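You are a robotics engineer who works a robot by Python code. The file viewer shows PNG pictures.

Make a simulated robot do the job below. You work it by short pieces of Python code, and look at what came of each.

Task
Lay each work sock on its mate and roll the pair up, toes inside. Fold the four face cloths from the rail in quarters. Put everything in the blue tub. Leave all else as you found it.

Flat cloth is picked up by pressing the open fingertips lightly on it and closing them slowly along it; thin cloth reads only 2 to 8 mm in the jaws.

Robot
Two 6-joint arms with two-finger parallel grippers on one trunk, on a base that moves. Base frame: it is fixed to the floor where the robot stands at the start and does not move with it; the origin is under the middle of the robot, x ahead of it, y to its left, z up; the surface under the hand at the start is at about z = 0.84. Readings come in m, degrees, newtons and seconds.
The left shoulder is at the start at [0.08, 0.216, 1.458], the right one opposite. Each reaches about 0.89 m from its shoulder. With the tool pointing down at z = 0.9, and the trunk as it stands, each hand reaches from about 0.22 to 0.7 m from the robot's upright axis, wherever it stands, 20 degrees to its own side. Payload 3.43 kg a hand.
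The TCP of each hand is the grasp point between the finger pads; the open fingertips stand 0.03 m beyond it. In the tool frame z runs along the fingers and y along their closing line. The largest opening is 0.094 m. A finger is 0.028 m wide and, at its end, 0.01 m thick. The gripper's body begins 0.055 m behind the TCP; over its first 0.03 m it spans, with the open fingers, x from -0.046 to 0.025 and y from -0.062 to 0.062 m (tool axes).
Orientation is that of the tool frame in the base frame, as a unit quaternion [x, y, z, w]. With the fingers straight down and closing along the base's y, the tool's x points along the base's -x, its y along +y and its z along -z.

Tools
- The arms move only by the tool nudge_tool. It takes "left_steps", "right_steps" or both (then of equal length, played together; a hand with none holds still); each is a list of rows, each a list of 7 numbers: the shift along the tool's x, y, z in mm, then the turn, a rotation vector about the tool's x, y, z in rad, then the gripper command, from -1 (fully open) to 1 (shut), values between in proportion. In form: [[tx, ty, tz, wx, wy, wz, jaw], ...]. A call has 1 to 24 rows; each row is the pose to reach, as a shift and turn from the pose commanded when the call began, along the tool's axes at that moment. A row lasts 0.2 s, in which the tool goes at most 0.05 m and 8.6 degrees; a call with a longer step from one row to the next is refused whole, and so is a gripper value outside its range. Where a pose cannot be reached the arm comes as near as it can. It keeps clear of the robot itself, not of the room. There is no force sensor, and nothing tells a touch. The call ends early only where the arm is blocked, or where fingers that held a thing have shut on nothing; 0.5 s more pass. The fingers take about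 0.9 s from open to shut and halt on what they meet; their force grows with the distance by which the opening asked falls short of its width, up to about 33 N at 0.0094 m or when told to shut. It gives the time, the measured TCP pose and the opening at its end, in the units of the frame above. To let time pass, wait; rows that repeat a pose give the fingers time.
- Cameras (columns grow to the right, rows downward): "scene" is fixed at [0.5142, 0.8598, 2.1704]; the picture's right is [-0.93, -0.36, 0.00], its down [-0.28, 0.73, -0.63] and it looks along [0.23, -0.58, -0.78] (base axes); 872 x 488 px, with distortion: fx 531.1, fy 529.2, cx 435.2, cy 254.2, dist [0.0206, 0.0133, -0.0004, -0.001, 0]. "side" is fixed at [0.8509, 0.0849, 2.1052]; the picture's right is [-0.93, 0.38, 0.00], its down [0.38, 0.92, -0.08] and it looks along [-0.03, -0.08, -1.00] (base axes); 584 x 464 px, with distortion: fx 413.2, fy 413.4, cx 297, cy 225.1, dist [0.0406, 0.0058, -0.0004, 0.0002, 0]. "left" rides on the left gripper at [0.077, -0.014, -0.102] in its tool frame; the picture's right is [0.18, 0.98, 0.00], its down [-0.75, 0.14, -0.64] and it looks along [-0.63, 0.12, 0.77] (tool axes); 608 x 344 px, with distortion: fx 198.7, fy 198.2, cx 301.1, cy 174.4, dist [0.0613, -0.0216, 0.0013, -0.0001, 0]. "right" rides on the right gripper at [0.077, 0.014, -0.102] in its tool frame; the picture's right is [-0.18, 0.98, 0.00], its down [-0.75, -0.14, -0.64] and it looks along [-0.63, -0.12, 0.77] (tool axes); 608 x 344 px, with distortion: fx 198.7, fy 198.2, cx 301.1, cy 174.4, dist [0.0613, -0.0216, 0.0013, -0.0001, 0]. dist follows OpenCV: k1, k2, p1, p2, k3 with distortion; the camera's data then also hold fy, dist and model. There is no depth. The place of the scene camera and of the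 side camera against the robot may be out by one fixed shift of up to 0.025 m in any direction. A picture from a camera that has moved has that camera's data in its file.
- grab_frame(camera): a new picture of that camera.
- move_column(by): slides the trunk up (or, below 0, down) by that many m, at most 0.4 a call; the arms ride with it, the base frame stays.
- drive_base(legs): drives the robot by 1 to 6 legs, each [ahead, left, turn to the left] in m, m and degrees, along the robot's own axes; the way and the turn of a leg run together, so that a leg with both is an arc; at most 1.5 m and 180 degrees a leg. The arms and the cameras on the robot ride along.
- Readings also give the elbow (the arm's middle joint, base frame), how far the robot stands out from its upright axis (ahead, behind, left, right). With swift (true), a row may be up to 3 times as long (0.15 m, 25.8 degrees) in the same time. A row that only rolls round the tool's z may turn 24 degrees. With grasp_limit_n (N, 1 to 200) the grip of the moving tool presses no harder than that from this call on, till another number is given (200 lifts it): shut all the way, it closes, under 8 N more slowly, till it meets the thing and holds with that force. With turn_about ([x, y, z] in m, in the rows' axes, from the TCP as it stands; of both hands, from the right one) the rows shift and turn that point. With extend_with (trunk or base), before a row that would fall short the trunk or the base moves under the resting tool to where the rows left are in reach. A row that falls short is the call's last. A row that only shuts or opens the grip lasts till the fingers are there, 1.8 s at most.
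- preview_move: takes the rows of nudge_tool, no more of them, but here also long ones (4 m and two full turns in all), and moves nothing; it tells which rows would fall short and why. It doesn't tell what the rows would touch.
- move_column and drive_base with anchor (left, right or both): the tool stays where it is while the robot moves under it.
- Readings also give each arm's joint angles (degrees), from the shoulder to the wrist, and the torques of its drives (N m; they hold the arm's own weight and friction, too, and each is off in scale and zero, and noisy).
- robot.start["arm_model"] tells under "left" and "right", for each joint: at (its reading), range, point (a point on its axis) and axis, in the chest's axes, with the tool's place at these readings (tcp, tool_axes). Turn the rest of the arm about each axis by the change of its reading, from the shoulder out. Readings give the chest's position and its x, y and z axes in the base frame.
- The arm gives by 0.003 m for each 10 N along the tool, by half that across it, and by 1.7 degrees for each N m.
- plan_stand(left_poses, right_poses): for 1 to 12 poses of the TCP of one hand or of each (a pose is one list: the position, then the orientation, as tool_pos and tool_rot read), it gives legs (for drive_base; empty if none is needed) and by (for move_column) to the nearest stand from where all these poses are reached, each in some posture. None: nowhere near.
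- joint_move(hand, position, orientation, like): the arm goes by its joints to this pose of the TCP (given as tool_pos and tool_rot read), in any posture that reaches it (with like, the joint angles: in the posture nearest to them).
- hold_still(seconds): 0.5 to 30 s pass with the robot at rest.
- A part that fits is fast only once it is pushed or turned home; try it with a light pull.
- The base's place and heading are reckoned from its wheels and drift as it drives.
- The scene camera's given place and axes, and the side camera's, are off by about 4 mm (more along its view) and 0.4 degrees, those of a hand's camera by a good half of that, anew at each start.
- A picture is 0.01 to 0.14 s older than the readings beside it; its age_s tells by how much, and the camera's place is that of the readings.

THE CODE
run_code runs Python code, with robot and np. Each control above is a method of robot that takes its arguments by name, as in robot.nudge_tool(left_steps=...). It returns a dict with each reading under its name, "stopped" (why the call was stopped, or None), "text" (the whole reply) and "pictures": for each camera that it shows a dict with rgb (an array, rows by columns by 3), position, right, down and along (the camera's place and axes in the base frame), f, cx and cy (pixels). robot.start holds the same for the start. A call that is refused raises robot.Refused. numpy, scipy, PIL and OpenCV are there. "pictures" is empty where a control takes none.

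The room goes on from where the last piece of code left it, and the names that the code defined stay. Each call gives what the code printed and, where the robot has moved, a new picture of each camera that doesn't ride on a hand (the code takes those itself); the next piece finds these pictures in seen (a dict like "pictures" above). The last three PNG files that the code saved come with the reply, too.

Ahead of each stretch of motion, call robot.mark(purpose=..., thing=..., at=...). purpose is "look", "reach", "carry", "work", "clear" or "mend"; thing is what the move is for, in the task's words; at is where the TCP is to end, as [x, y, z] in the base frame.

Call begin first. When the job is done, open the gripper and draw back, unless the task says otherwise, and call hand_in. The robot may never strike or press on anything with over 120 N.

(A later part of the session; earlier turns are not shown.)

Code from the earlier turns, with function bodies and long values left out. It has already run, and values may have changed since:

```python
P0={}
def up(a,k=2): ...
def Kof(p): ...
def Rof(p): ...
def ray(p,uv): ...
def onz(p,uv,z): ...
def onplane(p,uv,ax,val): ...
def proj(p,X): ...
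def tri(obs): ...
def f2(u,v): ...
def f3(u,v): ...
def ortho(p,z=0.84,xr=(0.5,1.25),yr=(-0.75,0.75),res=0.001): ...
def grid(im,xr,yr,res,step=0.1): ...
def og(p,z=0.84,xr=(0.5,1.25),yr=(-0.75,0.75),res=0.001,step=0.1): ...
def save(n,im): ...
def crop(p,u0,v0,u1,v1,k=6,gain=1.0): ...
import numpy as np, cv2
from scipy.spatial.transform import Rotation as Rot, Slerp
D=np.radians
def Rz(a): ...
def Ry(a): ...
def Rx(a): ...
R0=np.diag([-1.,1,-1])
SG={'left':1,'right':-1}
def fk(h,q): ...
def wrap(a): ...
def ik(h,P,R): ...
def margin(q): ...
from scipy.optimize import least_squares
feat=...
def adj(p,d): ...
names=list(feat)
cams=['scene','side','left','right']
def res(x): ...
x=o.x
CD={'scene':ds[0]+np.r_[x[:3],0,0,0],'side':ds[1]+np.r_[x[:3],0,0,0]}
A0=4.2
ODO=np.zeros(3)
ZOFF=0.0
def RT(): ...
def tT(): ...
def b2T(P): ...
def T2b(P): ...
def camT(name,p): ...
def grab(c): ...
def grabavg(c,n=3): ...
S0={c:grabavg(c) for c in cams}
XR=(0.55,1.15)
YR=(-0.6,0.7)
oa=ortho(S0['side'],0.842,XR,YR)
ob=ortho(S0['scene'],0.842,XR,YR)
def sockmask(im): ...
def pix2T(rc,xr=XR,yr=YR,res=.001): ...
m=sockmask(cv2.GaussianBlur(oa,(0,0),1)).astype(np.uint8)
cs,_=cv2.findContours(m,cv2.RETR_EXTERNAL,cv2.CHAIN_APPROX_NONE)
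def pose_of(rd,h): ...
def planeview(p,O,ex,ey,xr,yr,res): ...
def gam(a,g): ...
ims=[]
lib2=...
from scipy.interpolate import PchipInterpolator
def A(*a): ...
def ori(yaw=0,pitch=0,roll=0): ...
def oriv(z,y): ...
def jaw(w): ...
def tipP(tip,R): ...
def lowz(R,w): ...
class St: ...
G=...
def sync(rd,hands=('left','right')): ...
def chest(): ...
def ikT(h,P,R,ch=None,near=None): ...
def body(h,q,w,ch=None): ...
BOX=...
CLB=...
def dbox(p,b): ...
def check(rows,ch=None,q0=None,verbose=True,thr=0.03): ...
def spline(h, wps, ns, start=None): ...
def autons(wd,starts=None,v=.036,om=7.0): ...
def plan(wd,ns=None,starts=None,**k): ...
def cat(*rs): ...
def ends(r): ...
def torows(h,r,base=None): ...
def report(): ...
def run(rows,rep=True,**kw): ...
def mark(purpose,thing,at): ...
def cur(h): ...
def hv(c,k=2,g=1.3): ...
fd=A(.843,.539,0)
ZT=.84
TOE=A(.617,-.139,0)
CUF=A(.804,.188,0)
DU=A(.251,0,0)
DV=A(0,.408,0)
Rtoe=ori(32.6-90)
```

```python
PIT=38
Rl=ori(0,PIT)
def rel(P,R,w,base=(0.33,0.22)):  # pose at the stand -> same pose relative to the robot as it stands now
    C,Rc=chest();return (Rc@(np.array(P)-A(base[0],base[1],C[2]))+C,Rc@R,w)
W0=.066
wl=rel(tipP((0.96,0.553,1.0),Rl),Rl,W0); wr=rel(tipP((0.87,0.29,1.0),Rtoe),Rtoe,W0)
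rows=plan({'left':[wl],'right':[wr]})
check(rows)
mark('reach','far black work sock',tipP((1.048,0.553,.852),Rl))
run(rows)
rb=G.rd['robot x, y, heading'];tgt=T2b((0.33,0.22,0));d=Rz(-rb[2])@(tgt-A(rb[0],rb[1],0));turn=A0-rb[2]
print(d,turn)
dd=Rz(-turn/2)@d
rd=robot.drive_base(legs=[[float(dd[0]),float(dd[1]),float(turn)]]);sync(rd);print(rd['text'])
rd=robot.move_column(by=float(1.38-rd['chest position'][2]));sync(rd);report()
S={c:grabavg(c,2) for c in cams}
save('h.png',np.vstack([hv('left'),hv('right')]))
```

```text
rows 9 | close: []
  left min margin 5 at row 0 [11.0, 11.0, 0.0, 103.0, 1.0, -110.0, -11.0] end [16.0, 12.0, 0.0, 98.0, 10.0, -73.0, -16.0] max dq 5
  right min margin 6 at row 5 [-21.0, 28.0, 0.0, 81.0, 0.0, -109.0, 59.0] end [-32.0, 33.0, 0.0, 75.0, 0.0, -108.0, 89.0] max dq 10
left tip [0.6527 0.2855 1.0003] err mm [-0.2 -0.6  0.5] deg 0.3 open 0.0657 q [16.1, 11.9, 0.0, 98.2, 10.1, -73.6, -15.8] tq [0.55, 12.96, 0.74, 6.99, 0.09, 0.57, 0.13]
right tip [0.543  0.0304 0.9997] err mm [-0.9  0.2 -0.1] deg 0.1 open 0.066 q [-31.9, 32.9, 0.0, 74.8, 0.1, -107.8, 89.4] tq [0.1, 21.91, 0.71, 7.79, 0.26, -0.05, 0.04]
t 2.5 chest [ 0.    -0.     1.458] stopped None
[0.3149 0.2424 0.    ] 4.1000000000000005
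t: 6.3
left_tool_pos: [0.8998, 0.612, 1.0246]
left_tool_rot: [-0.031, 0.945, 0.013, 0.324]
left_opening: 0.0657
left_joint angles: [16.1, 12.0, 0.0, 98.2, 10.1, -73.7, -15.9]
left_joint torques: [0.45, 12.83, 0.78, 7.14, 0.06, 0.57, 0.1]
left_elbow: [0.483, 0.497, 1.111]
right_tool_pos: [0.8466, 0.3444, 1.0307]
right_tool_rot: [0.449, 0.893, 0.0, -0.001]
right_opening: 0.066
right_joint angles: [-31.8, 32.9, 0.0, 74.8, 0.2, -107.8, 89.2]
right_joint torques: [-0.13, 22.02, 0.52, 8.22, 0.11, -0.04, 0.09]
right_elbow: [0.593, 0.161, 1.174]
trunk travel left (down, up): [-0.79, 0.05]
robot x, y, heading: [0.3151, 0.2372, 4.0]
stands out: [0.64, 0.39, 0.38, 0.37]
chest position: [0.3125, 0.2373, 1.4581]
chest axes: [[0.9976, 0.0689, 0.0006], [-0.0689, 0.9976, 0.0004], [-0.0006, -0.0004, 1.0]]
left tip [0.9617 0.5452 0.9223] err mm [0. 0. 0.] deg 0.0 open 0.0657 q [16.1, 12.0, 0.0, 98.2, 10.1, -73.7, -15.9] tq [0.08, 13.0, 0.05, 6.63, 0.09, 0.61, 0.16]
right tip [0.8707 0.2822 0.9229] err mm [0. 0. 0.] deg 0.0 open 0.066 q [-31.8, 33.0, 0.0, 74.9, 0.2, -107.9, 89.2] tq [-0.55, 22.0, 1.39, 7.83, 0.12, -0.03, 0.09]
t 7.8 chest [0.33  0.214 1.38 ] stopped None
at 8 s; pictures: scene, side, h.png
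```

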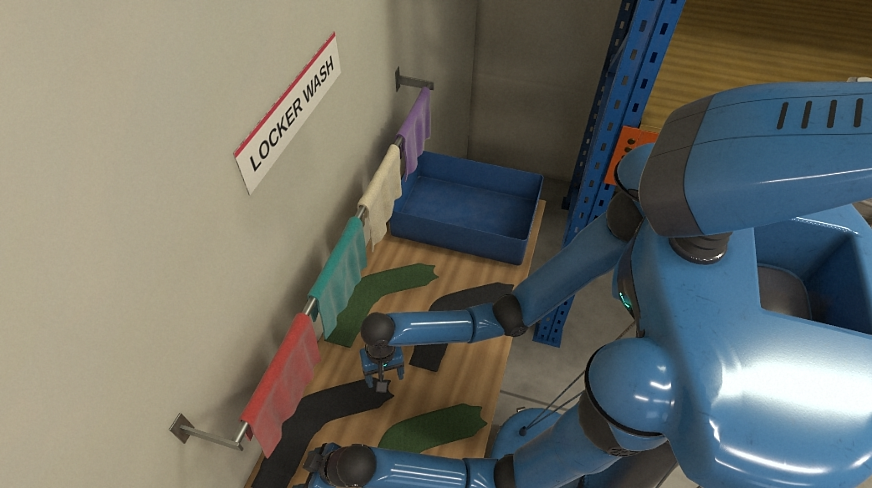

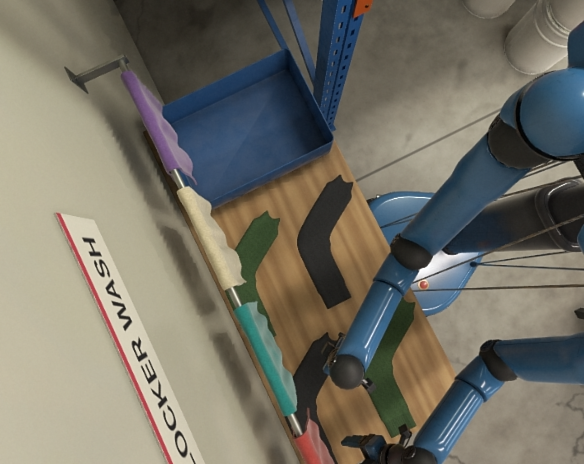

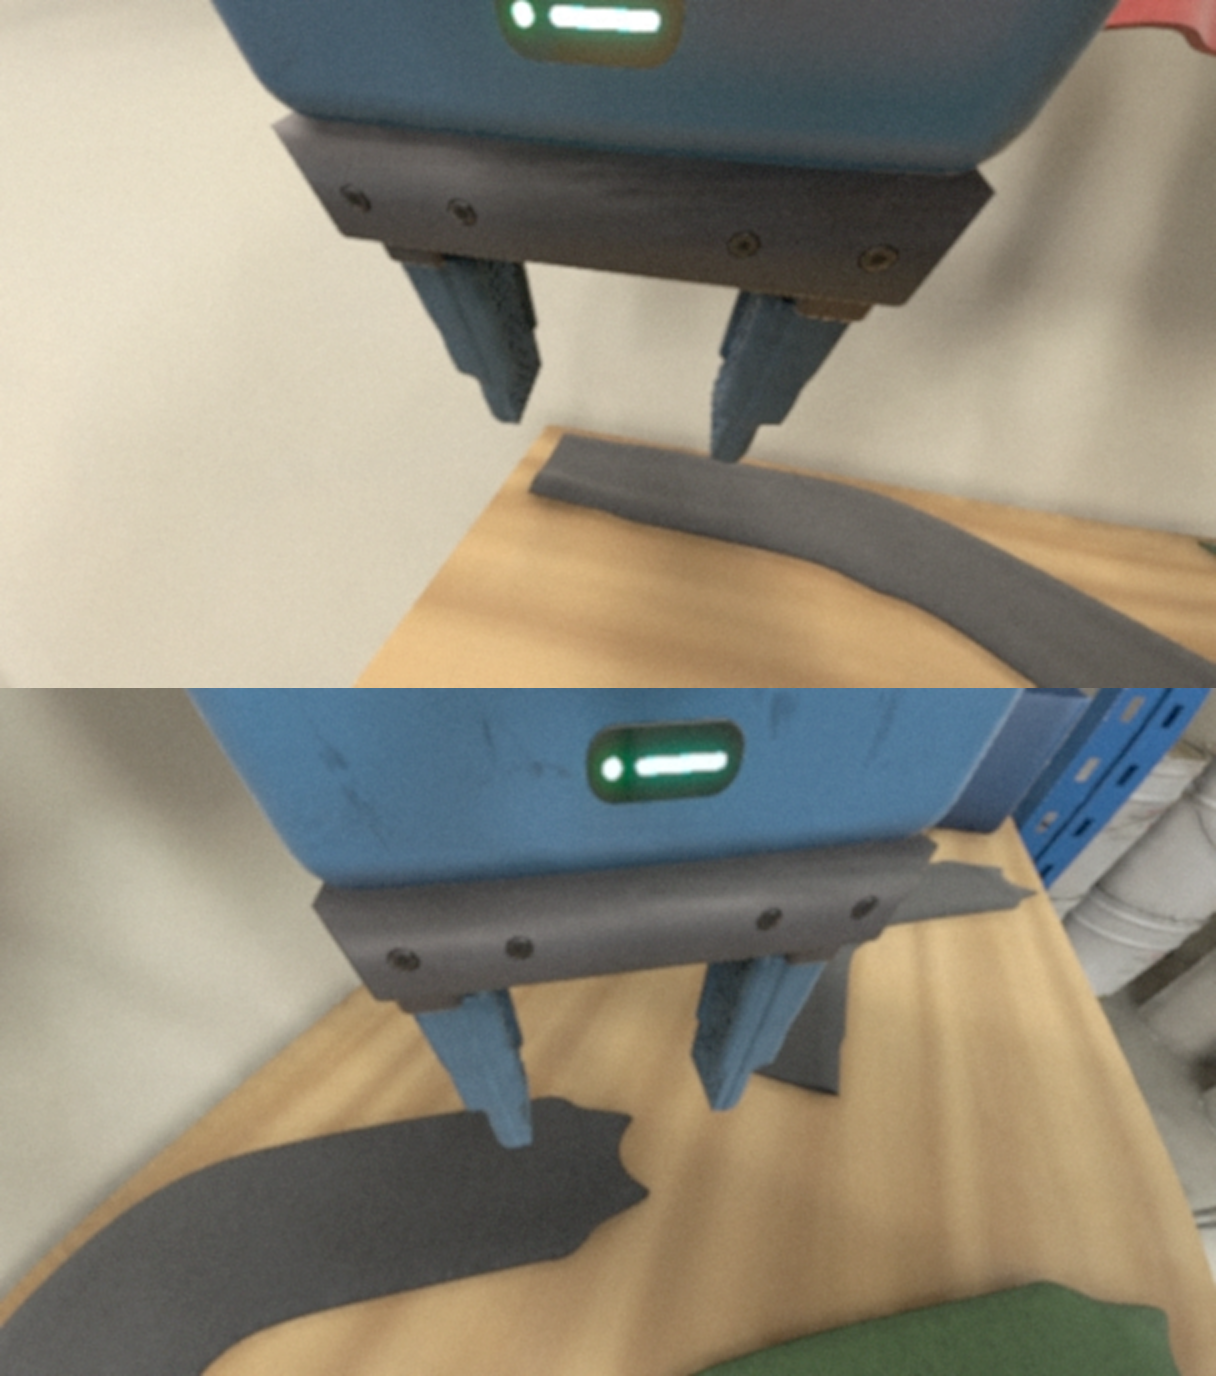

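```python
def hp(u,v,second=False,k=2):  # pixel in the turned, doubled picture -> raw pixel
    if second: v-=344*k
    return (607-((u+.5)/k-.5),343-((v+.5)/k-.5))
L,Rr=S['left'],S['right']
print('L cuff',onz(L,[hp(530,492),hp(563,435)],.8425),'table corner',onz(L,[hp(546,427),hp(355,686),hp(1215,538)],.84))
print('R toe',onz(Rr,[hp(633,1116,1),hp(650,1192,1)],.8425),'NB cuff',onz(Rr,[hp(838,1095,1)],.8425),'NB horn',onz(Rr,[hp(1037,892,1)],.8425))
for k,Xk in zip(names,x[27:].reshape(-1,3)):print(k,Rz(-A0)@Xk)
ims=[]
for h in SG:
    P,R=pose_of(G.rd,h);im=up(gam(S[h]['rgb'],1.3),4);w=G.rd[h+'_opening']
    for s_ in(-1,1):
        for xx in(-.014,.014):
            uv=proj(S[h],P+R@A(xx,s_*w/2,.03))[0];cv2.circle(im,tuple(((uv+.5)*4).astype(int)),3,(255,0,0),-1)
    ims.append(im[380:800,750:1700])
save('f.png',np.vstack(ims))
xr=(.7,1.15);yr=(.1,.65)
save('o1.png',np.hstack([og(L,.8425,xr,yr,step=.05),og(Rr,.8425,xr,yr,step=.05),og(S0['scene'],.8425,xr,yr,step=.05)]))
```

```text
L cuff [[1.0091 0.5892 0.8425]
 [1.0794 0.5895 0.8425]] table corner [[1.0923 0.606  0.84  ]
 [0.9078 0.6075 0.84  ]
 [1.0937 0.1691 0.84  ]]
R toe [[0.8696 0.2493 0.8425]
 [0.8472 0.286  0.8425]] NB cuff [0.7606 0.1899 0.8425] NB horn [ 0.6035 -0.1034  0.8425]
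blackA toe1 [ 0.6247 -0.1568  0.8424]
blackA toe2 [ 0.6011 -0.1188  0.8422]
blackA cuff1 [0.8433 0.1885 0.8427]
blackA cuff2 [0.765  0.1884 0.8419]
greenF toe1 [ 0.8757 -0.1583  0.8421]
greenF toe2 [ 0.8505 -0.1202  0.8425]
blackF toe1 [0.875  0.2478 0.843 ]
blackF toe2 [0.8512 0.2871 0.8425]
greenN toe1 [0.6254 0.2483 0.8423]
greenN toe2 [0.6005 0.2869 0.8427]
greenF cuff [1.0173 0.1883 0.8424]
sign1 [ 1.1095 -0.1788  1.5617]
sign2 [ 1.1102 -0.1792  1.4612]
purple corner [ 0.9991 -0.2648  1.0769]
cream corner [0.9974 0.0091 1.0667]
tabcorner [0.5938 0.6155 0.8391]
tub near-left top [ 0.6197 -0.2392  0.962 ]
at 8 s; pictures: f.png, o1.png
```

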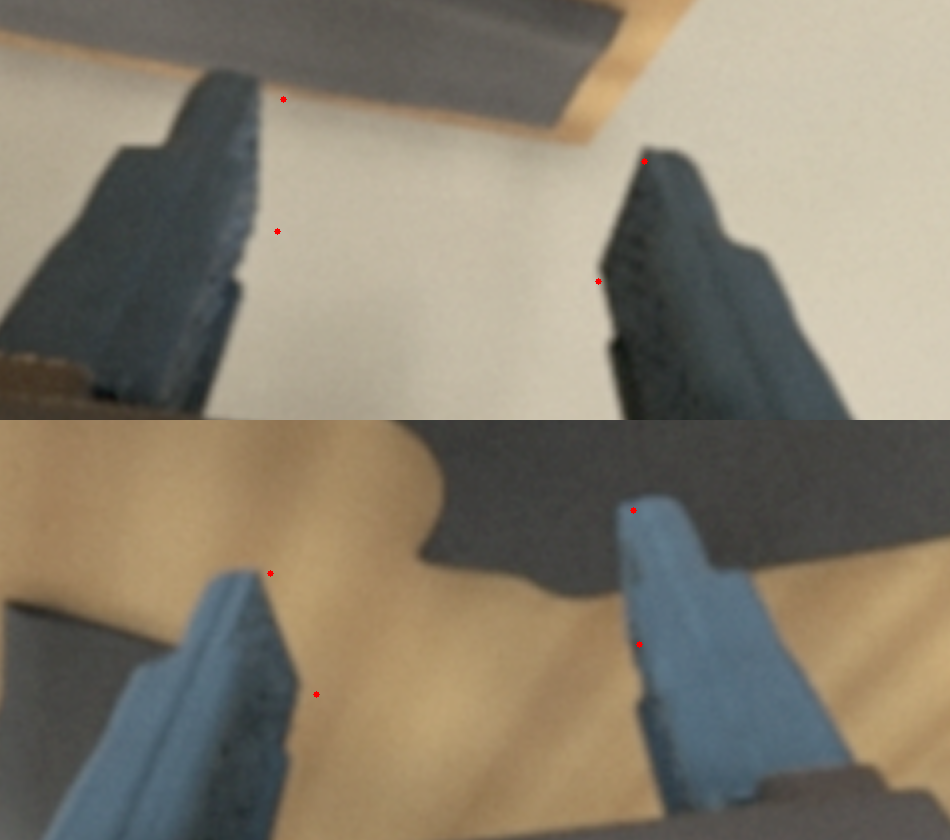

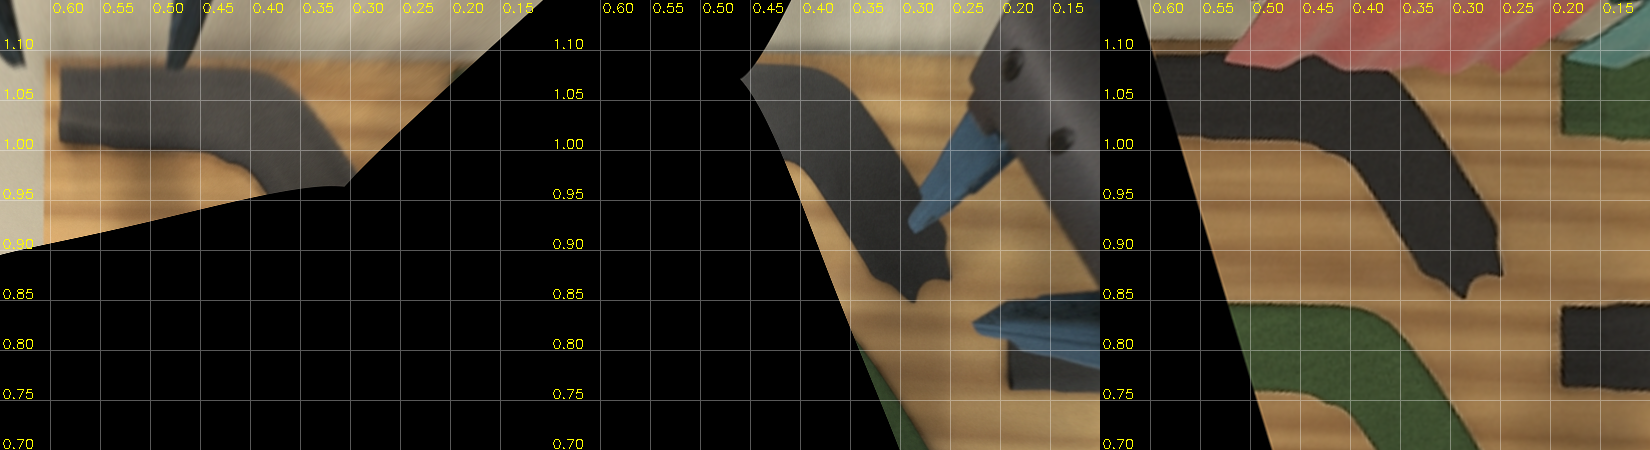

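```python
rawS={c:robot.grab_frame(camera=c)['pictures'][c] for c in SG}
def rawpose(rd,h): return np.array(rd[h+'_tool_pos'],float),Rot.from_quat(rd[h+'_tool_rot']).as_matrix()
MOUNT={}
for h in SG:
    P,R=rawpose(robot.start,h);p=P0[h];MOUNT[h]=(R.T@(p['position']-P),Rof(p)@R)
    P,R=rawpose(G.rd,h);p=rawS[h];print(h,MOUNT[h][0],R.T@(p['position']-P),np.degrees(Rot.from_matrix(MOUNT[h][1].T@Rof(p)@R).as_rotvec()))
def adjh(p,d):  # correction in the camera's own axes
    q=dict(p);R=Rof(p);q['position']=np.array(p['position'])+R.T@d[:3]
    q['right'],q['down'],q['along']=Rot.from_rotvec(d[3:6]).as_matrix()@R;return q
def odo(p,o):
    q=dict(p);R=Rz(o[2]);c=A(.31,.24,0);q['position']=R@(np.array(p['position'])-c)+c+A(o[0],o[1],0)
    for k in('right','down','along'):q[k]=R@np.array(p[k])
    return q
F={k:list(v) for k,v in feat.items()}
F['blackF toe1']+=[('right1',hp(633,1116,1))];F['blackF toe2']+=[('right1',hp(650,1192,1))]
F['blackA cuff2']+=[('right1',hp(838,1095,1))]
F['blackA toe2']+=[('right1',hp(1037,892,1))]
def cp(u,v): return ((u+750+.5)/4-.5,(v+380+.5)/4-.5)
fing=[('left1',(.014,-.0657/2,.03),cp(260,75)),('left1',(.014,.0657/2,.03),cp(643,150)),('left1',(-.014,.0657/2,.03),cp(600,268)),
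      ('right1',(.014,-.033,.03),cp(258,151)),('right1',(-.014,-.033,.03),cp(300,262)),('right1',(.014,.033,.03),cp(620,82))]
nm2=list(F);X1=np.array([tri([(P0[c],uv) for c,uv in F[k] if c in P0])[0] for k in nm2])
def res2(x):
    sh=x[:3];ds=x[3:27].reshape(4,6);o=x[27:30];zs=x[30];X=x[31:].reshape(-1,3);r=[sh/0.015,o/A(.006,.006,.4),[(zs-.842)/.005]];C={}
    for i,c in enumerate(cams):
        d=ds[i].copy();k=1 if i<2 else .7
        r+=[d[:3]/(0.003*k),d[3:]/(D(0.3)*k)]
        if i<2: d[:3]+=sh;C[c]=adj(P0[c],d)
        else: C[c]=adjh(P0[c],d);C[c+'1']=odo(adjh(rawS[c],d),o);C[c+'f']=adjh(rawS[c],d)
    Xd=dict(zip(nm2,X))
    for k,Xk in Xd.items():
        for c,uv in F[k]: r.append((proj(C[c],Xk)[0]-uv)/0.7)
        if 'toe' in k or 'cuff' in k: r.append([(Xk[2]-zs)/0.001])
    sft=Xd['blackF toe2']-Xd['blackA toe2']
    r.append((proj(C['left1'],Xd['blackA cuff2']+sft)[0]-hp(530,492))/1.5);r.append((proj(C['left1'],Xd['blackA cuff1']+sft)[0]-hp(563,435))/1.5)
    for c,pt,uv in fing:
        P,R=rawpose(G.rd,c[:-1]);r.append((proj(C[c[:-1]+'f'],P+R@A(*pt))[0]-uv)/1.5)
    return np.concatenate(r)
o=least_squares(res2,np.r_[np.zeros(30),.842,X1.ravel()],loss='soft_l1',x_scale='jac')
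x2=o.x;print('shift',x2[:3],'odo',x2[27:30],'z sock',x2[30],o.cost);print(x2[3:27].reshape(4,6));print(np.round(res2(x2)[31:],1))
for k,Xk in zip(nm2,x2[31:].reshape(-1,3)):print(k,Rz(-A0)@Xk)
```

```text
left [ 0.0774 -0.0143 -0.1005] [ 0.0781 -0.0143 -0.1012] [-0.0719 -0.0329  0.07  ]
right [ 0.0772  0.0143 -0.1021] [ 0.0773  0.0139 -0.102 ] [-0.0593  0.0822 -0.0842]
shift [ 0.0062 -0.0062 -0.0111] odo [0.0042 0.0026 0.0339] z sock 0.8410483757087724 15.468468805760685
[[ 0.0001 -0.0008 -0.0013  0.0009  0.0016  0.0008]
 [ 0.0002  0.0006  0.0009  0.0035 -0.0014 -0.0023]
 [ 0.0012  0.002   0.0028  0.0007  0.0004  0.0007]
 [ 0.0028  0.001  -0.0005  0.0025  0.0025  0.0046]]
[ 0.5  0.3  0.   0.5 -0.1  0.1 -0.1  0.2 -0.1  0.1  0.2 -0.6  0.3  0.1
 -0.  -0.1 -0.1 -0.4  0.7 -0.5  0.   0.3  0.2 -0.1 -0.2  0.2 -0.5  0.5
 -0.1  0.5 -0.1  0.5  1.  -0.3 -0.4  0.8 -0.1 -0.   0.   0.  -0.1  0.
  0.   0.6  0.1  0.   0.   0.3 -0.  -0.2 -0.6 -0.4 -0.3  0.  -0.4  0.2
  0.4  0.  -0.2  0.2 -0.   0.1 -0.  -0.5 -0.4 -0.  -0.3  0.3 -0.3  0.1
  0.4  0.  -0.6  0.3  0.  -0.3  0.1  0.6  0.1 -0.2  0.2 -0.4 -0.1  0.2
 -0.2 -0.9  0.   0.4 -0.5  0.   0.  -0.   0.   0.3  0.1 -0.1  0.  -2.7
  0.2  0.8 -0.9  0.3 -0.7 -0.5  0.7  2.1  1.1 -0.2 -0.6 -0.8  0.3 -0.1
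 -0.9  0.7  0.7 -0.2  0.3]
blackA toe1 [ 0.6274 -0.1544  0.8409]
blackA toe2 [ 0.6037 -0.1163  0.8406]
blackA cuff1 [0.8449 0.1906 0.8409]
blackA cuff2 [0.7666 0.19   0.8415]
greenF toe1 [ 0.8779 -0.1558  0.841 ]
greenF toe2 [ 0.8526 -0.1178  0.8411]
blackF toe1 [0.8767 0.2501 0.841 ]
blackF toe2 [0.8537 0.2878 0.8412]
greenN toe1 [0.6279 0.2499 0.841 ]
greenN toe2 [0.6031 0.2885 0.8411]
greenF cuff [1.019  0.1902 0.8412]
sign1 [ 1.1108 -0.1761  1.5592]
sign2 [ 1.1116 -0.1765  1.4589]
purple corner [ 1.0007 -0.2619  1.0755]
cream corner [0.9991 0.0112 1.065 ]
tabcorner [0.5961 0.616  0.8385]
tub near-left top [ 0.6217 -0.2369  0.9601]
at 8 s; pictures: none, as the robot has not moved
```

```python
ds=x2[3:27].reshape(4,6)
CD={'scene':ds[0]+np.r_[x2[:3],0,0,0],'side':ds[1]+np.r_[x2[:3],0,0,0]};HD={'left':ds[2],'right':ds[3]}
def camT(name,p):
    if name in CD:
        q=adj(p,CD[name]);R=Rz(-A0);q['position']=R@q['position']
    else:
        q=adjh(p,HD[name]);R=RT();q['position']=b2T(q['position'])
    for k in('right','down','along'):q[k]=R@np.array(q[k])
    return q
ODO=A(.0043,.0024,.034);sync(G.rd)
S0={c:camT(c,P0[c]) for c in('scene','side')}
TOE=A(.6165,-.1365,0);CUF=A(.806,.190,0)
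def corner(pt,R):  # TCP such that the lowest edge of the fingertips is at pt
    sg=-np.sign(R[2,0]) if abs(R[2,0])>.02 else 0
    return np.array(pt,float)-.03*R[:,2]-sg*.014*R[:,0]
off=DU+DV
gl=CUF+off+A(-.002,-.045,0);gr=TOE+off+.05*fd
Z=lambda z:A(0,0,z)
ZP=.8385
rows=plan({'left':[(corner(gl+A(-.004,0,.862),Rl),Rl,W0),(corner(gl+Z(.845),Rl),Rl,W0),(corner(gl+Z(ZP),Rl),Rl,W0)],
           'right':[(corner(gr+Z(.862),Rtoe),Rtoe,W0),(corner(gr+Z(.845),Rtoe),Rtoe,W0),(corner(gr+Z(ZP),Rtoe),Rtoe,W0)]},[4,2,2])
check(rows)
mark('reach','far black work sock',rows['left'][-1][0])
run(rows)
save('h.png',np.vstack([hv('left'),hv('right')]))
```

```text
rows 8 | close: [(('left', 'red', 'arm'), 0.011, 'wrist', 3), (('left', 'table', 'tip'), -0.001, 'tip', 7), (('right', 'teal', 'arm'), 0.025, 'fore', 3), (('right', 'red', 'arm'), 0.028, 'fore', 3), (('right', 'table', 'tip'), -0.001, 'tip', 7)]
  left min margin 46 at row 0 [15.0, 17.0, 0.0, 88.0, 10.0, -69.0, -16.0] end [14.0, 28.0, 0.0, 60.0, 11.0, -52.0, -17.0] max dq 9
  right min margin 12 at row 0 [-31.0, 35.0, 0.0, 68.0, 0.0, -103.0, 89.0] end [-31.0, 41.0, 0.0, 46.0, -0.0, -87.0, 88.0] max dq 7
left tip [1.0655 0.553  0.851 ] err mm [-0.6  0.   3.8] deg 0.3 open 0.0657 q [13.7, 28.2, 0.0, 60.6, 10.5, -52.0, -17.0] tq [0.89, 14.54, 0.85, 4.71, 0.04, -0.1, 0.19]
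right tip [0.9093 0.298  0.8418] err mm [-0.4 -0.6  3.3] deg 0.4 open 0.0658 q [-31.1, 40.4, 0.0, 46.9, 0.1, -87.1, 88.5] tq [-0.67, 18.59, 1.04, 4.88, 0.24, -0.35, 0.09]
t 9.6 chest [0.332 0.216 1.38 ] stopped None
at 10 s; pictures: scene, side, h.png
```

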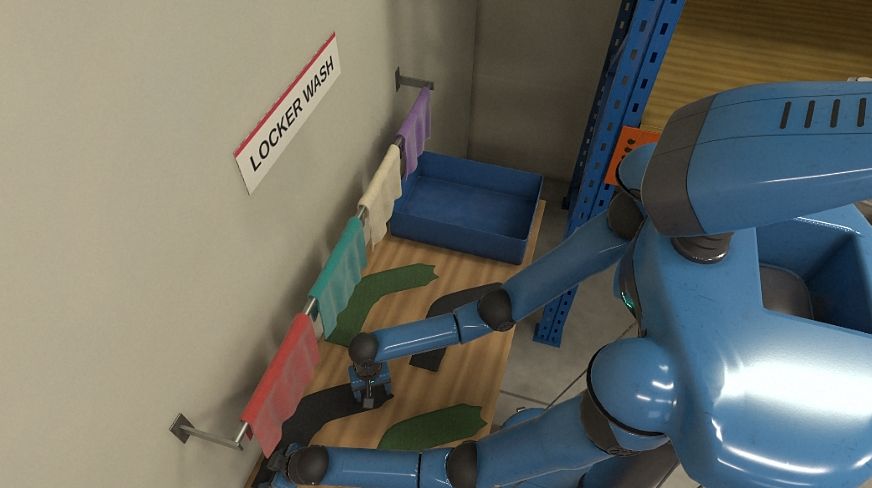

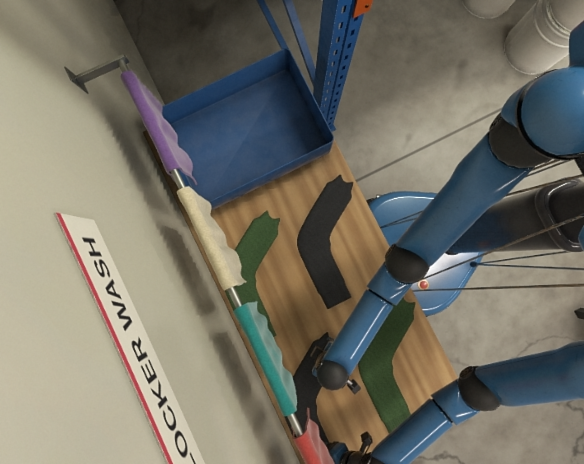

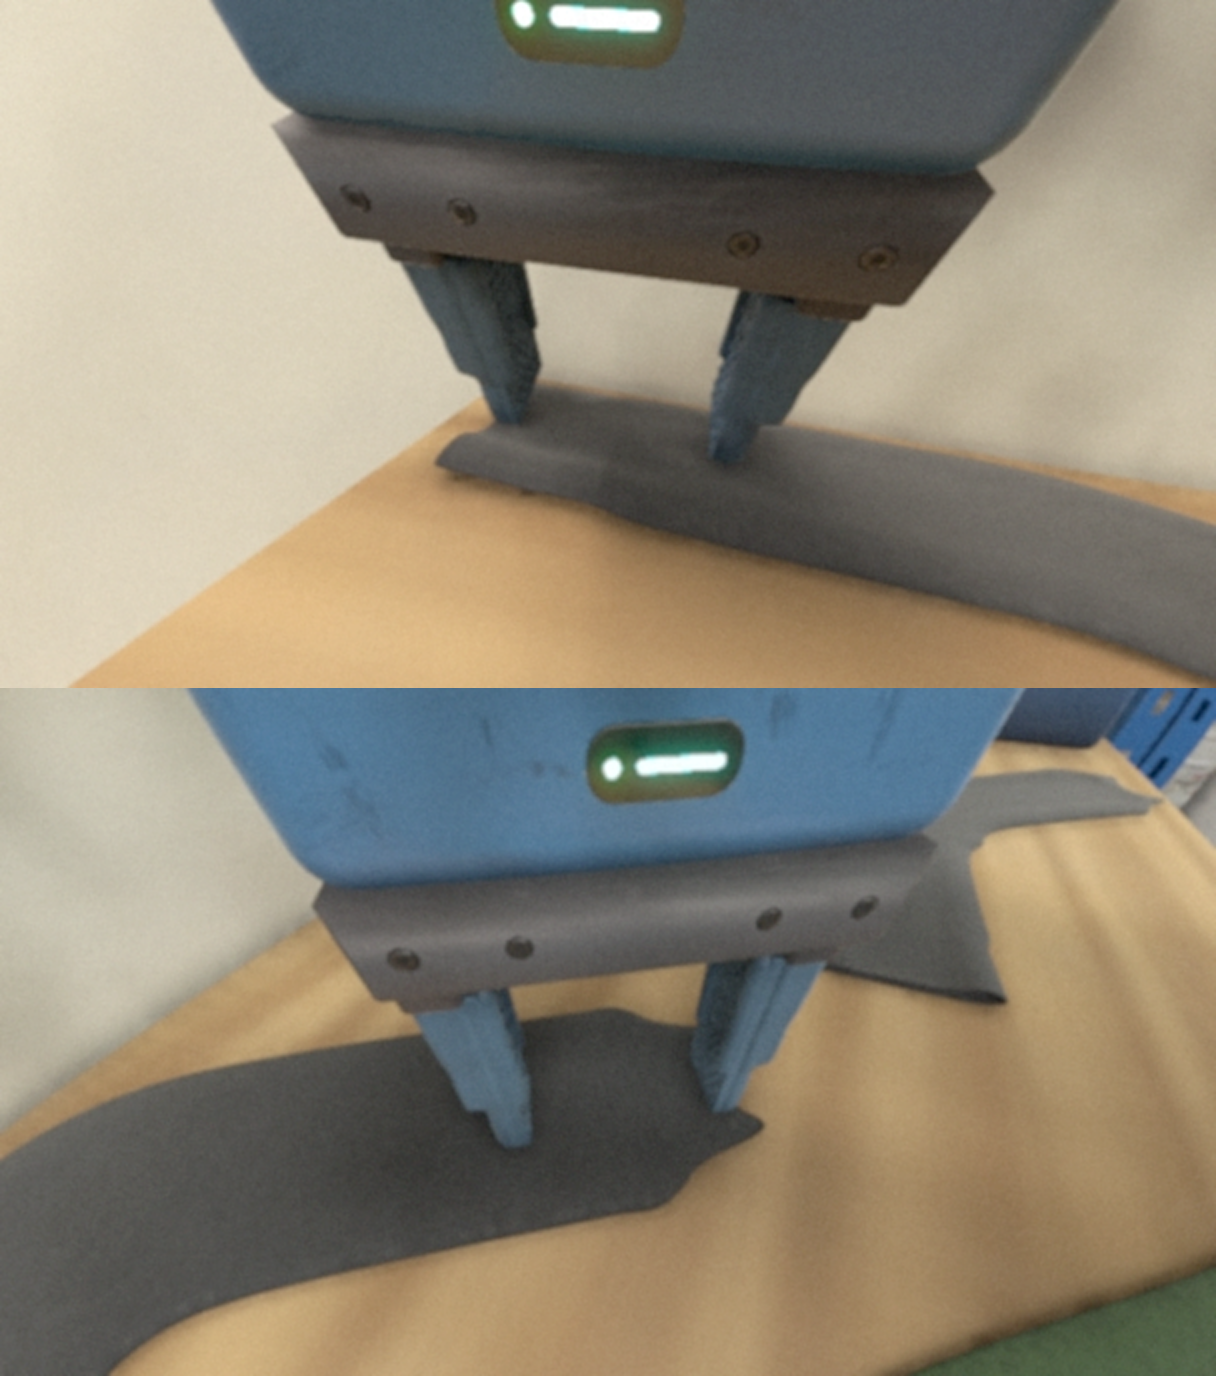

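```python
def pinch_rows(h,pt,R,w0,shift,n=7,z=.840,wend=0.0,hold=2):
    # close from w0 while the TCP slides by shift, one row behind the jaws
    out=[]
    for i in range(1,n+hold+1):
        w=max(w0+(wend-w0)*i/n,wend);f=np.clip((i-1)/n,0,1)
        p=np.array(pt,float)+f*np.array(shift);p[2]=z
        out.append((corner(p,R),R,w))
    return out
rows={'left':pinch_rows('left',gl,Rl,W0,A(0,-.028,0)),'right':pinch_rows('right',gr,Rtoe,W0,.028*fd)}
mark('reach','far black work sock',rows['left'][-1][0])
run(rows)
im1=np.hstack([hv('left',1),hv('right',1)])
save('h.png',np.vstack([hv('left'),hv('right')]))
```

```text
left tip [1.0659 0.5251 0.8513] err mm [-0.3  0.   2.5] deg 0.4 open 0.0043 q [10.6, 26.8, 0.0, 63.1, 7.8, -52.2, -13.1] tq [0.81, 15.63, 1.07, 5.58, 0.12, 0.07, 0.14]
right tip [0.9324 0.3133 0.8421] err mm [-0.9 -0.2  2.1] deg 0.3 open 0.0065 q [-31.3, 50.2, 0.0, 28.4, 0.1, -78.5, 88.7] tq [-0.22, 24.13, 0.41, 6.21, 0.09, 0.48, 0.06]
t 11.6 chest [0.333 0.216 1.38 ] stopped None
at 12 s; pictures: scene, side, h.png
```

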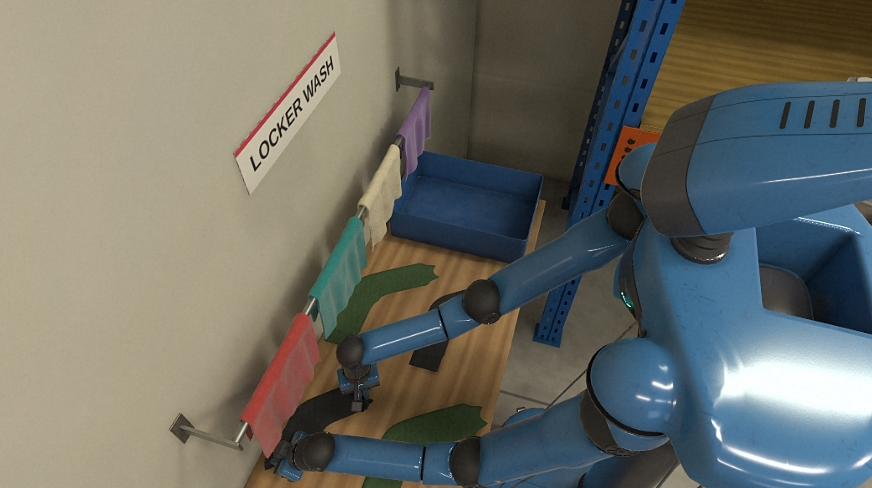

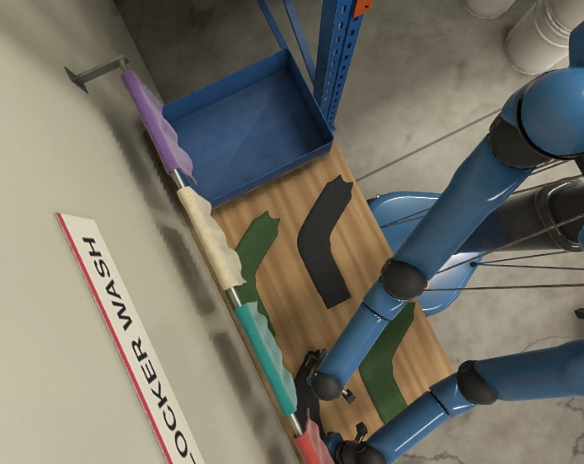

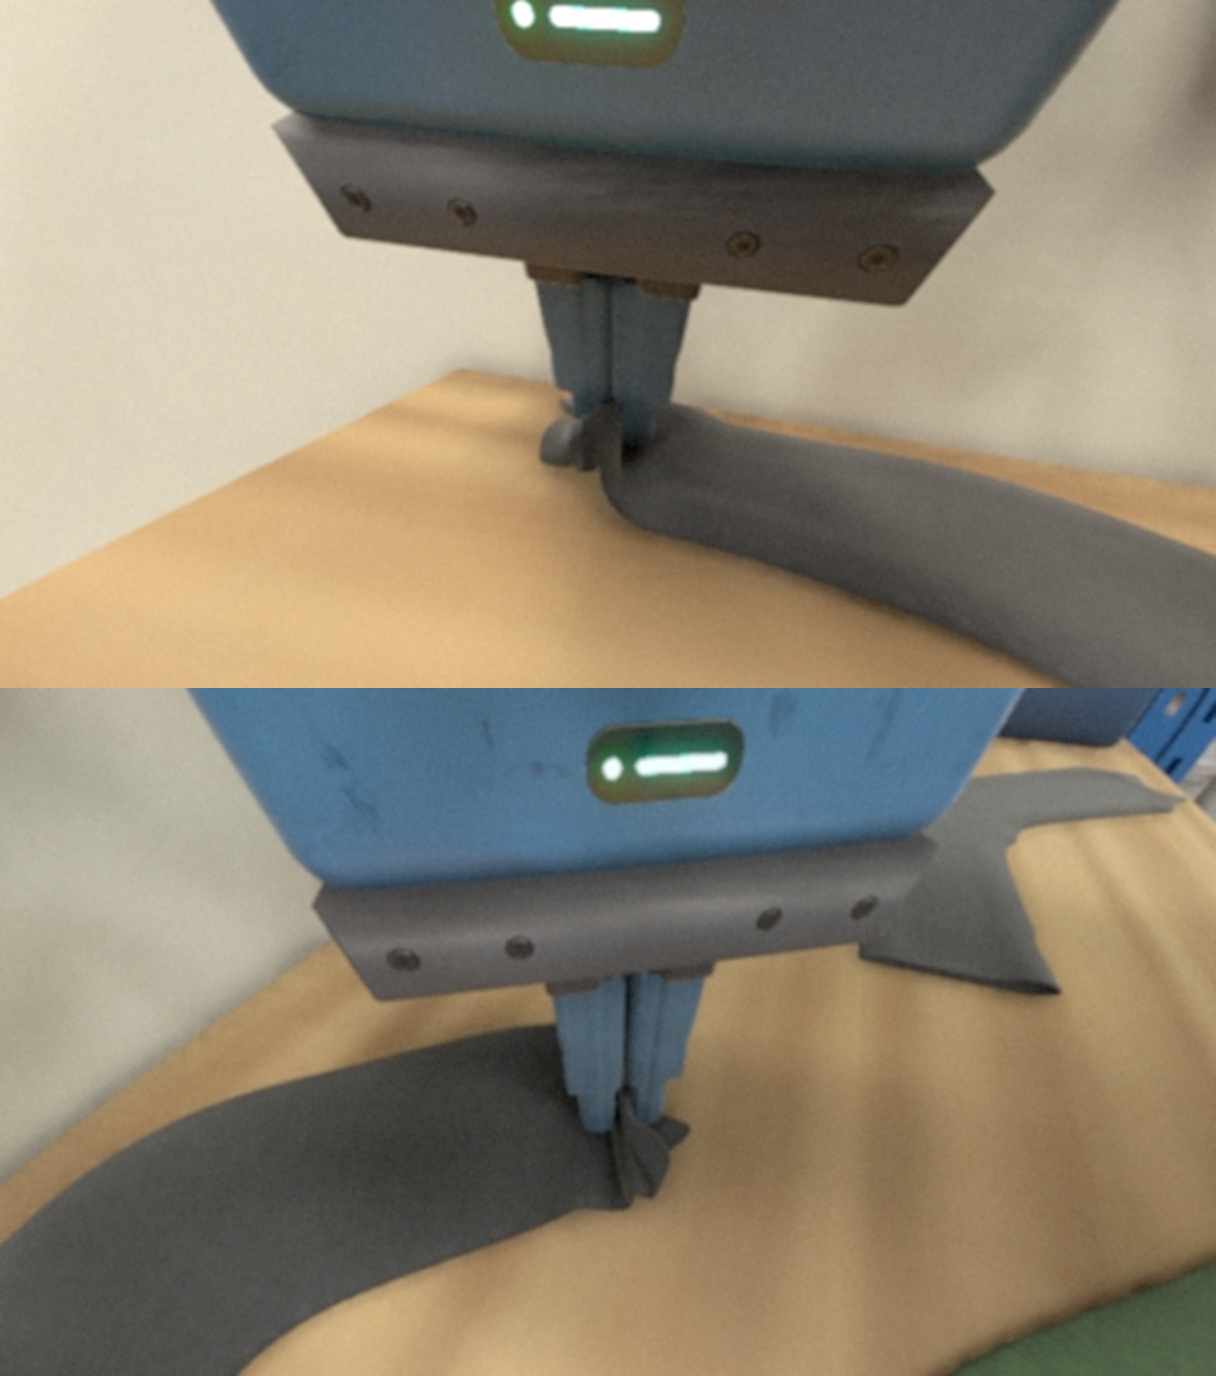

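```python
nh=A(.867,-.499,0)
c0={h:cur(h) for h in SG}
def both(ds_,c0=c0): return {h:[(c0[h][0]+np.array(d),c0[h][1],0.0) for d in ds_] for h in SG}
rows=plan(both([(-.04,-.01,.045),(-.14,-.15,.11),-off+.03*nh+Z(.10)]),[3,None,None],v=.032)
check(rows)
```

```text
rows 18 | close: [(('left', 'red', 'arm'), 0.021, 'wrist', 0), (('left', 'table', 'tip'), 0.016, 'tip', 0), (('right', 'teal', 'arm'), 0.015, 'fore', 0), (('right', 'red', 'arm'), 0.015, 'fore', 0), (('right', 'table', 'tip'), 0.016, 'tip', 0)]
  left min margin 28 at row 16 [-46.0, 12.0, 0.0, 104.0, -26.0, -87.0, 40.0] end [-49.0, 15.0, 0.0, 99.0, -28.0, -87.0, 44.0] max dq 7
  right min margin -12 at row 13 [-4.0, 2.0, 0.0, 125.0, -0.0, -127.0, 61.0] end [20.0, -0.0, 0.0, 126.0, -0.0, -126.0, 37.0] max dq 11
at 12 s; pictures: none, as the robot has not moved
```

```python
def lean(P,R,R2): return P+.03*R[:,2]-.03*R2[:,2]
wd=both([(-.045,-.01,.04),(-.14,-.15,.095),-off+.03*nh+Z(.085)])
for i,pt in enumerate((8,24,18)):
    R2=ori(32.6-90,pt) if i!=1 else Ry(-10)@ori(32.6-90,12);P,R,w=wd['right'][i];wd['right'][i]=(lean(P,R,R2),R2,w)
rows=plan(wd,[3,None,None],v=.032)
check(rows)
Q=[ikT('right',P,R) for P,R,w in rows['right']]
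if min(margin(q) for q in Q)>0:
    mark('carry','black work sock onto its mate',c0['right'][0]-off)
    run(rows)
    save('h.png',np.vstack([hv('left'),hv('right')]))
```

```text
rows 18 | close: [(('left', 'red', 'arm'), 0.024, 'wrist', 0), (('left', 'table', 'tip'), 0.014, 'tip', 0), (('right', 'teal', 'arm'), 0.025, 'fore', 0), (('right', 'red', 'arm'), 0.022, 'fore', 0), (('right', 'table', 'tip'), 0.014, 'tip', 0)]
  left min margin 30 at row 17 [-49.0, 14.0, 0.0, 97.0, -28.0, -85.0, 45.0] end [-49.0, 14.0, 0.0, 97.0, -28.0, -85.0, 45.0] max dq 7
  right min margin 2 at row 11 [-24.0, -1.0, 0.0, 124.0, -18.0, -113.0, 73.0] end [11.0, -11.0, 0.0, 132.0, -14.0, -108.0, 41.0] max dq 10
left tip [0.8406 0.1021 0.9341] err mm [-0.5  0.   0.4] deg 0.2 open 0.0043 q [-49.5, 14.1, 0.0, 97.3, -28.3, -85.3, 45.4] tq [0.54, 13.78, 0.88, 7.33, -0.56, 0.38, 0.17]
right tip [ 0.707  -0.1092  0.9244] err mm [-1.2  0.1 -0.5] deg 0.2 open 0.0063 q [10.8, -10.9, 0.0, 131.8, -13.5, -107.9, 40.8] tq [-0.85, 6.34, 0.8, 6.91, -0.41, 0.27, 0.1]
t 15.8 chest [0.335 0.217 1.38 ] stopped None
at 16 s; pictures: scene, side, h.png
```

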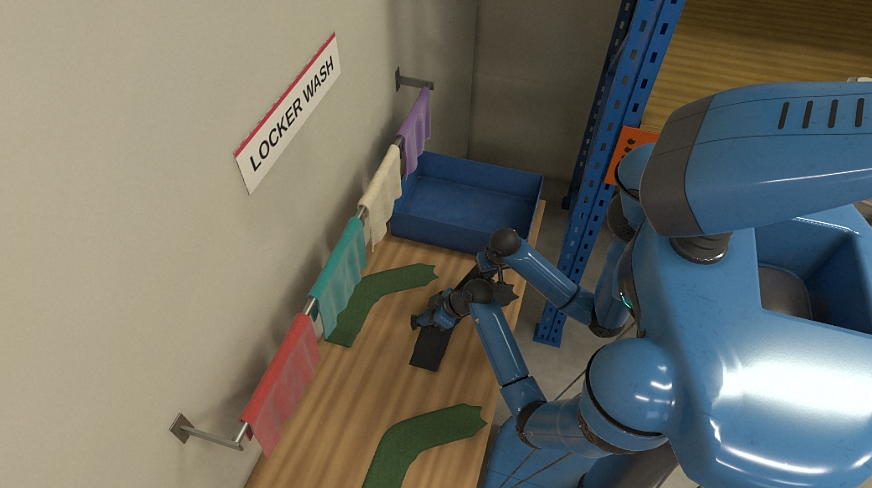

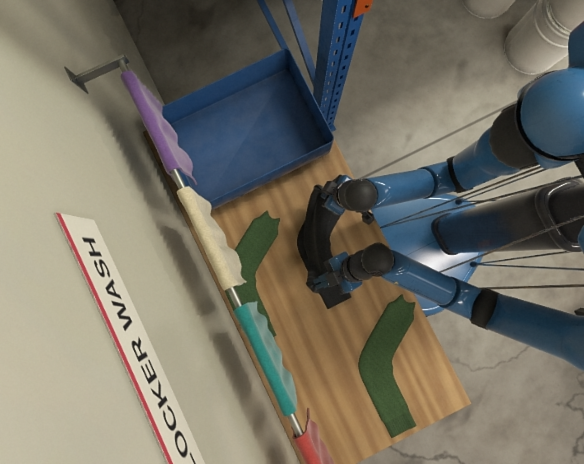

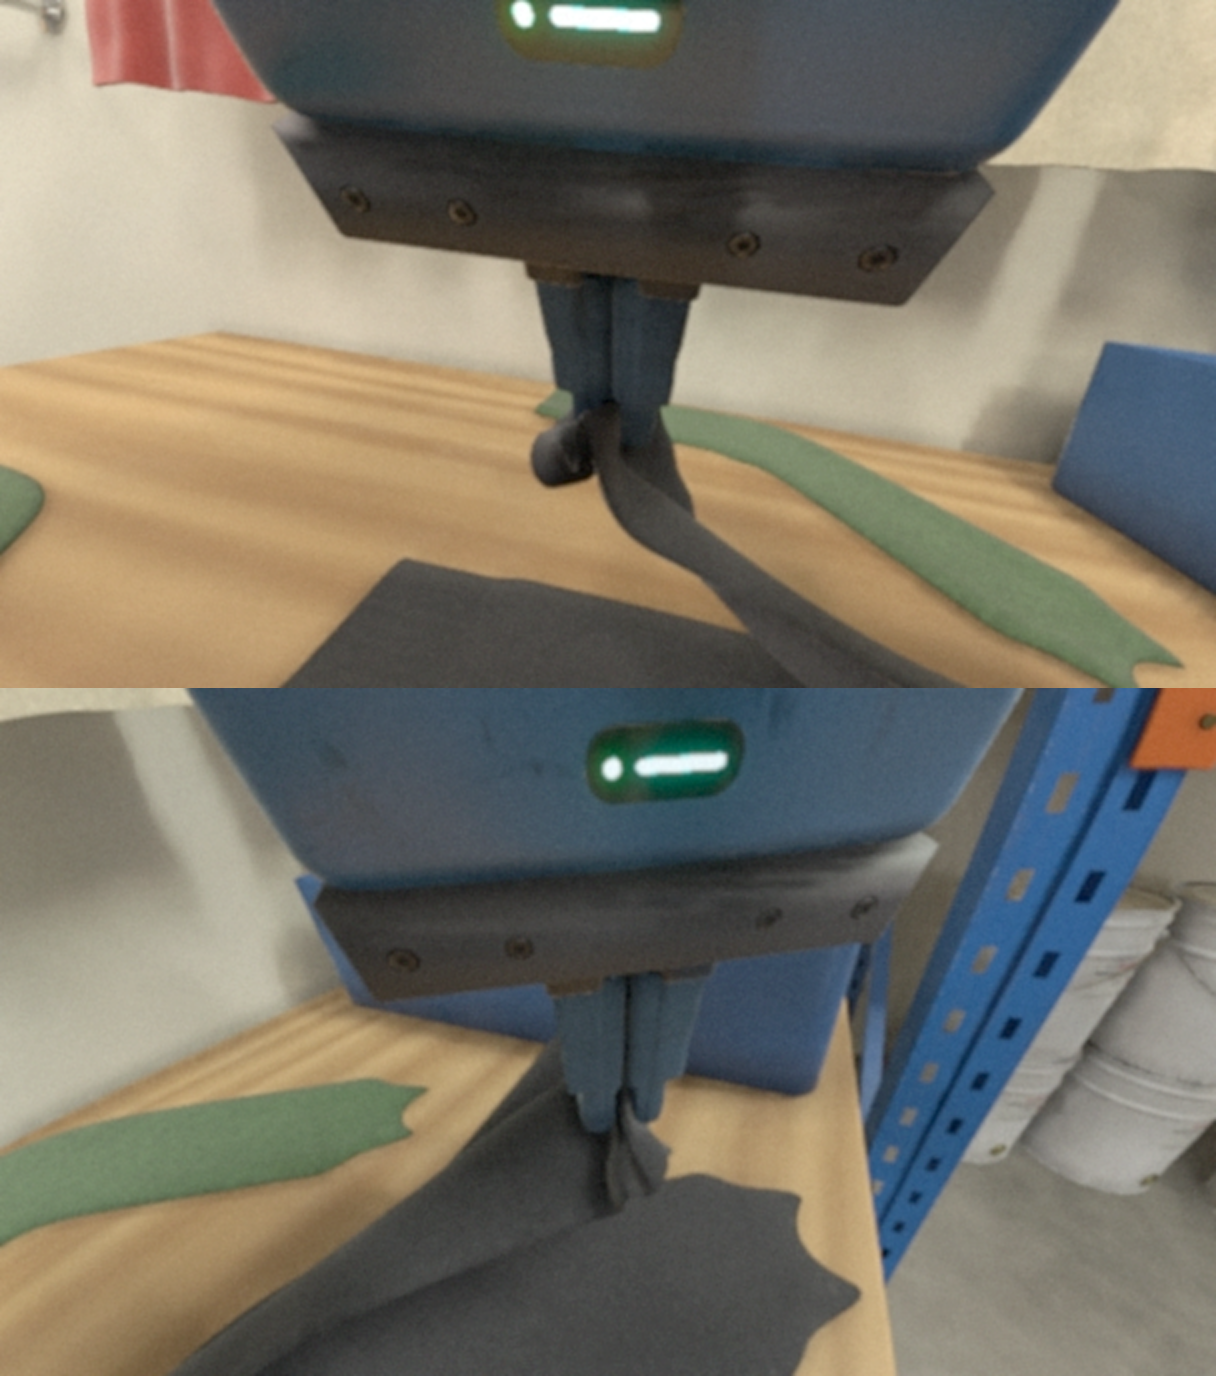

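```python
def zoom(c,X,r=0.15,size=600,g=1.7,p=None,n=3):
    p=p or grabavg(c,n);uv=proj(p,X)[0];dist=np.linalg.norm(np.array(X)-p['position']);hw=r*p['f']/dist;k=size/(2*hw)
    M=np.array([[k,0,size/2-k*uv[0]],[0,k,size/2-k*uv[1]]]);return gam(cv2.warpAffine(p['rgb'],M,(size,size),flags=cv2.INTER_CUBIC),g)
xr=(.58,.93);yr=(-.2,.25)
sd=grabavg('side',4)
save('z.png',np.hstack([grid(gam(ortho(sd,.845,xr,yr,.0005),2),xr,yr,.0005,.05),zoom('scene',(.77,0,.88),.2,700,2)]))
```

```text
Traceback (most recent call last):
  File "code15", line 7, in <module>
    save('z.png',np.hstack([grid(gam(ortho(sd,.845,xr,yr,.0005),2),xr,yr,.0005,.05),zoom('scene',(.77,0,.88),.2,700,2)]))
                 ~~~~~~~~~^^^^^^^^^^^^^^^^^^^^^^^^^^^^^^^^^^^^^^^^^^^^^^^^^^^^^^^^^^^^^^^^^^^^^^^^^^^^^^^^^^^^^^^^^^^^^^
ValueError: all the input array dimensions except for the concatenation axis must match exactly, but along dimension 0, the array at index 0 has size 701 and the array at index 1 has size 700
at 16 s; pictures: none, as the robot has not moved
```

```python
def hs(*ims):
    H=max(i.shape[0] for i in ims);return np.hstack([np.pad(i,((0,H-i.shape[0]),(0,4),(0,0))) for i in ims])
def vs(*ims):
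    W=max(i.shape[1] for i in ims);return np.vstack([np.pad(i,((0,4),(0,W-i.shape[1]),(0,0))) for i in ims])
def top(xr,yr,c='side',res=.0005,z=.843,g=1.8,n=4,p=None,step=.05): return grid(gam(ortho(p or grabavg(c,n),z,xr,yr,res),g),xr,yr,res,step)
save('z.png',hs(top(xr,yr),zoom('scene',(.77,0,.88),.2,700,2)))
```

```text
at 16 s; pictures: z.png
```

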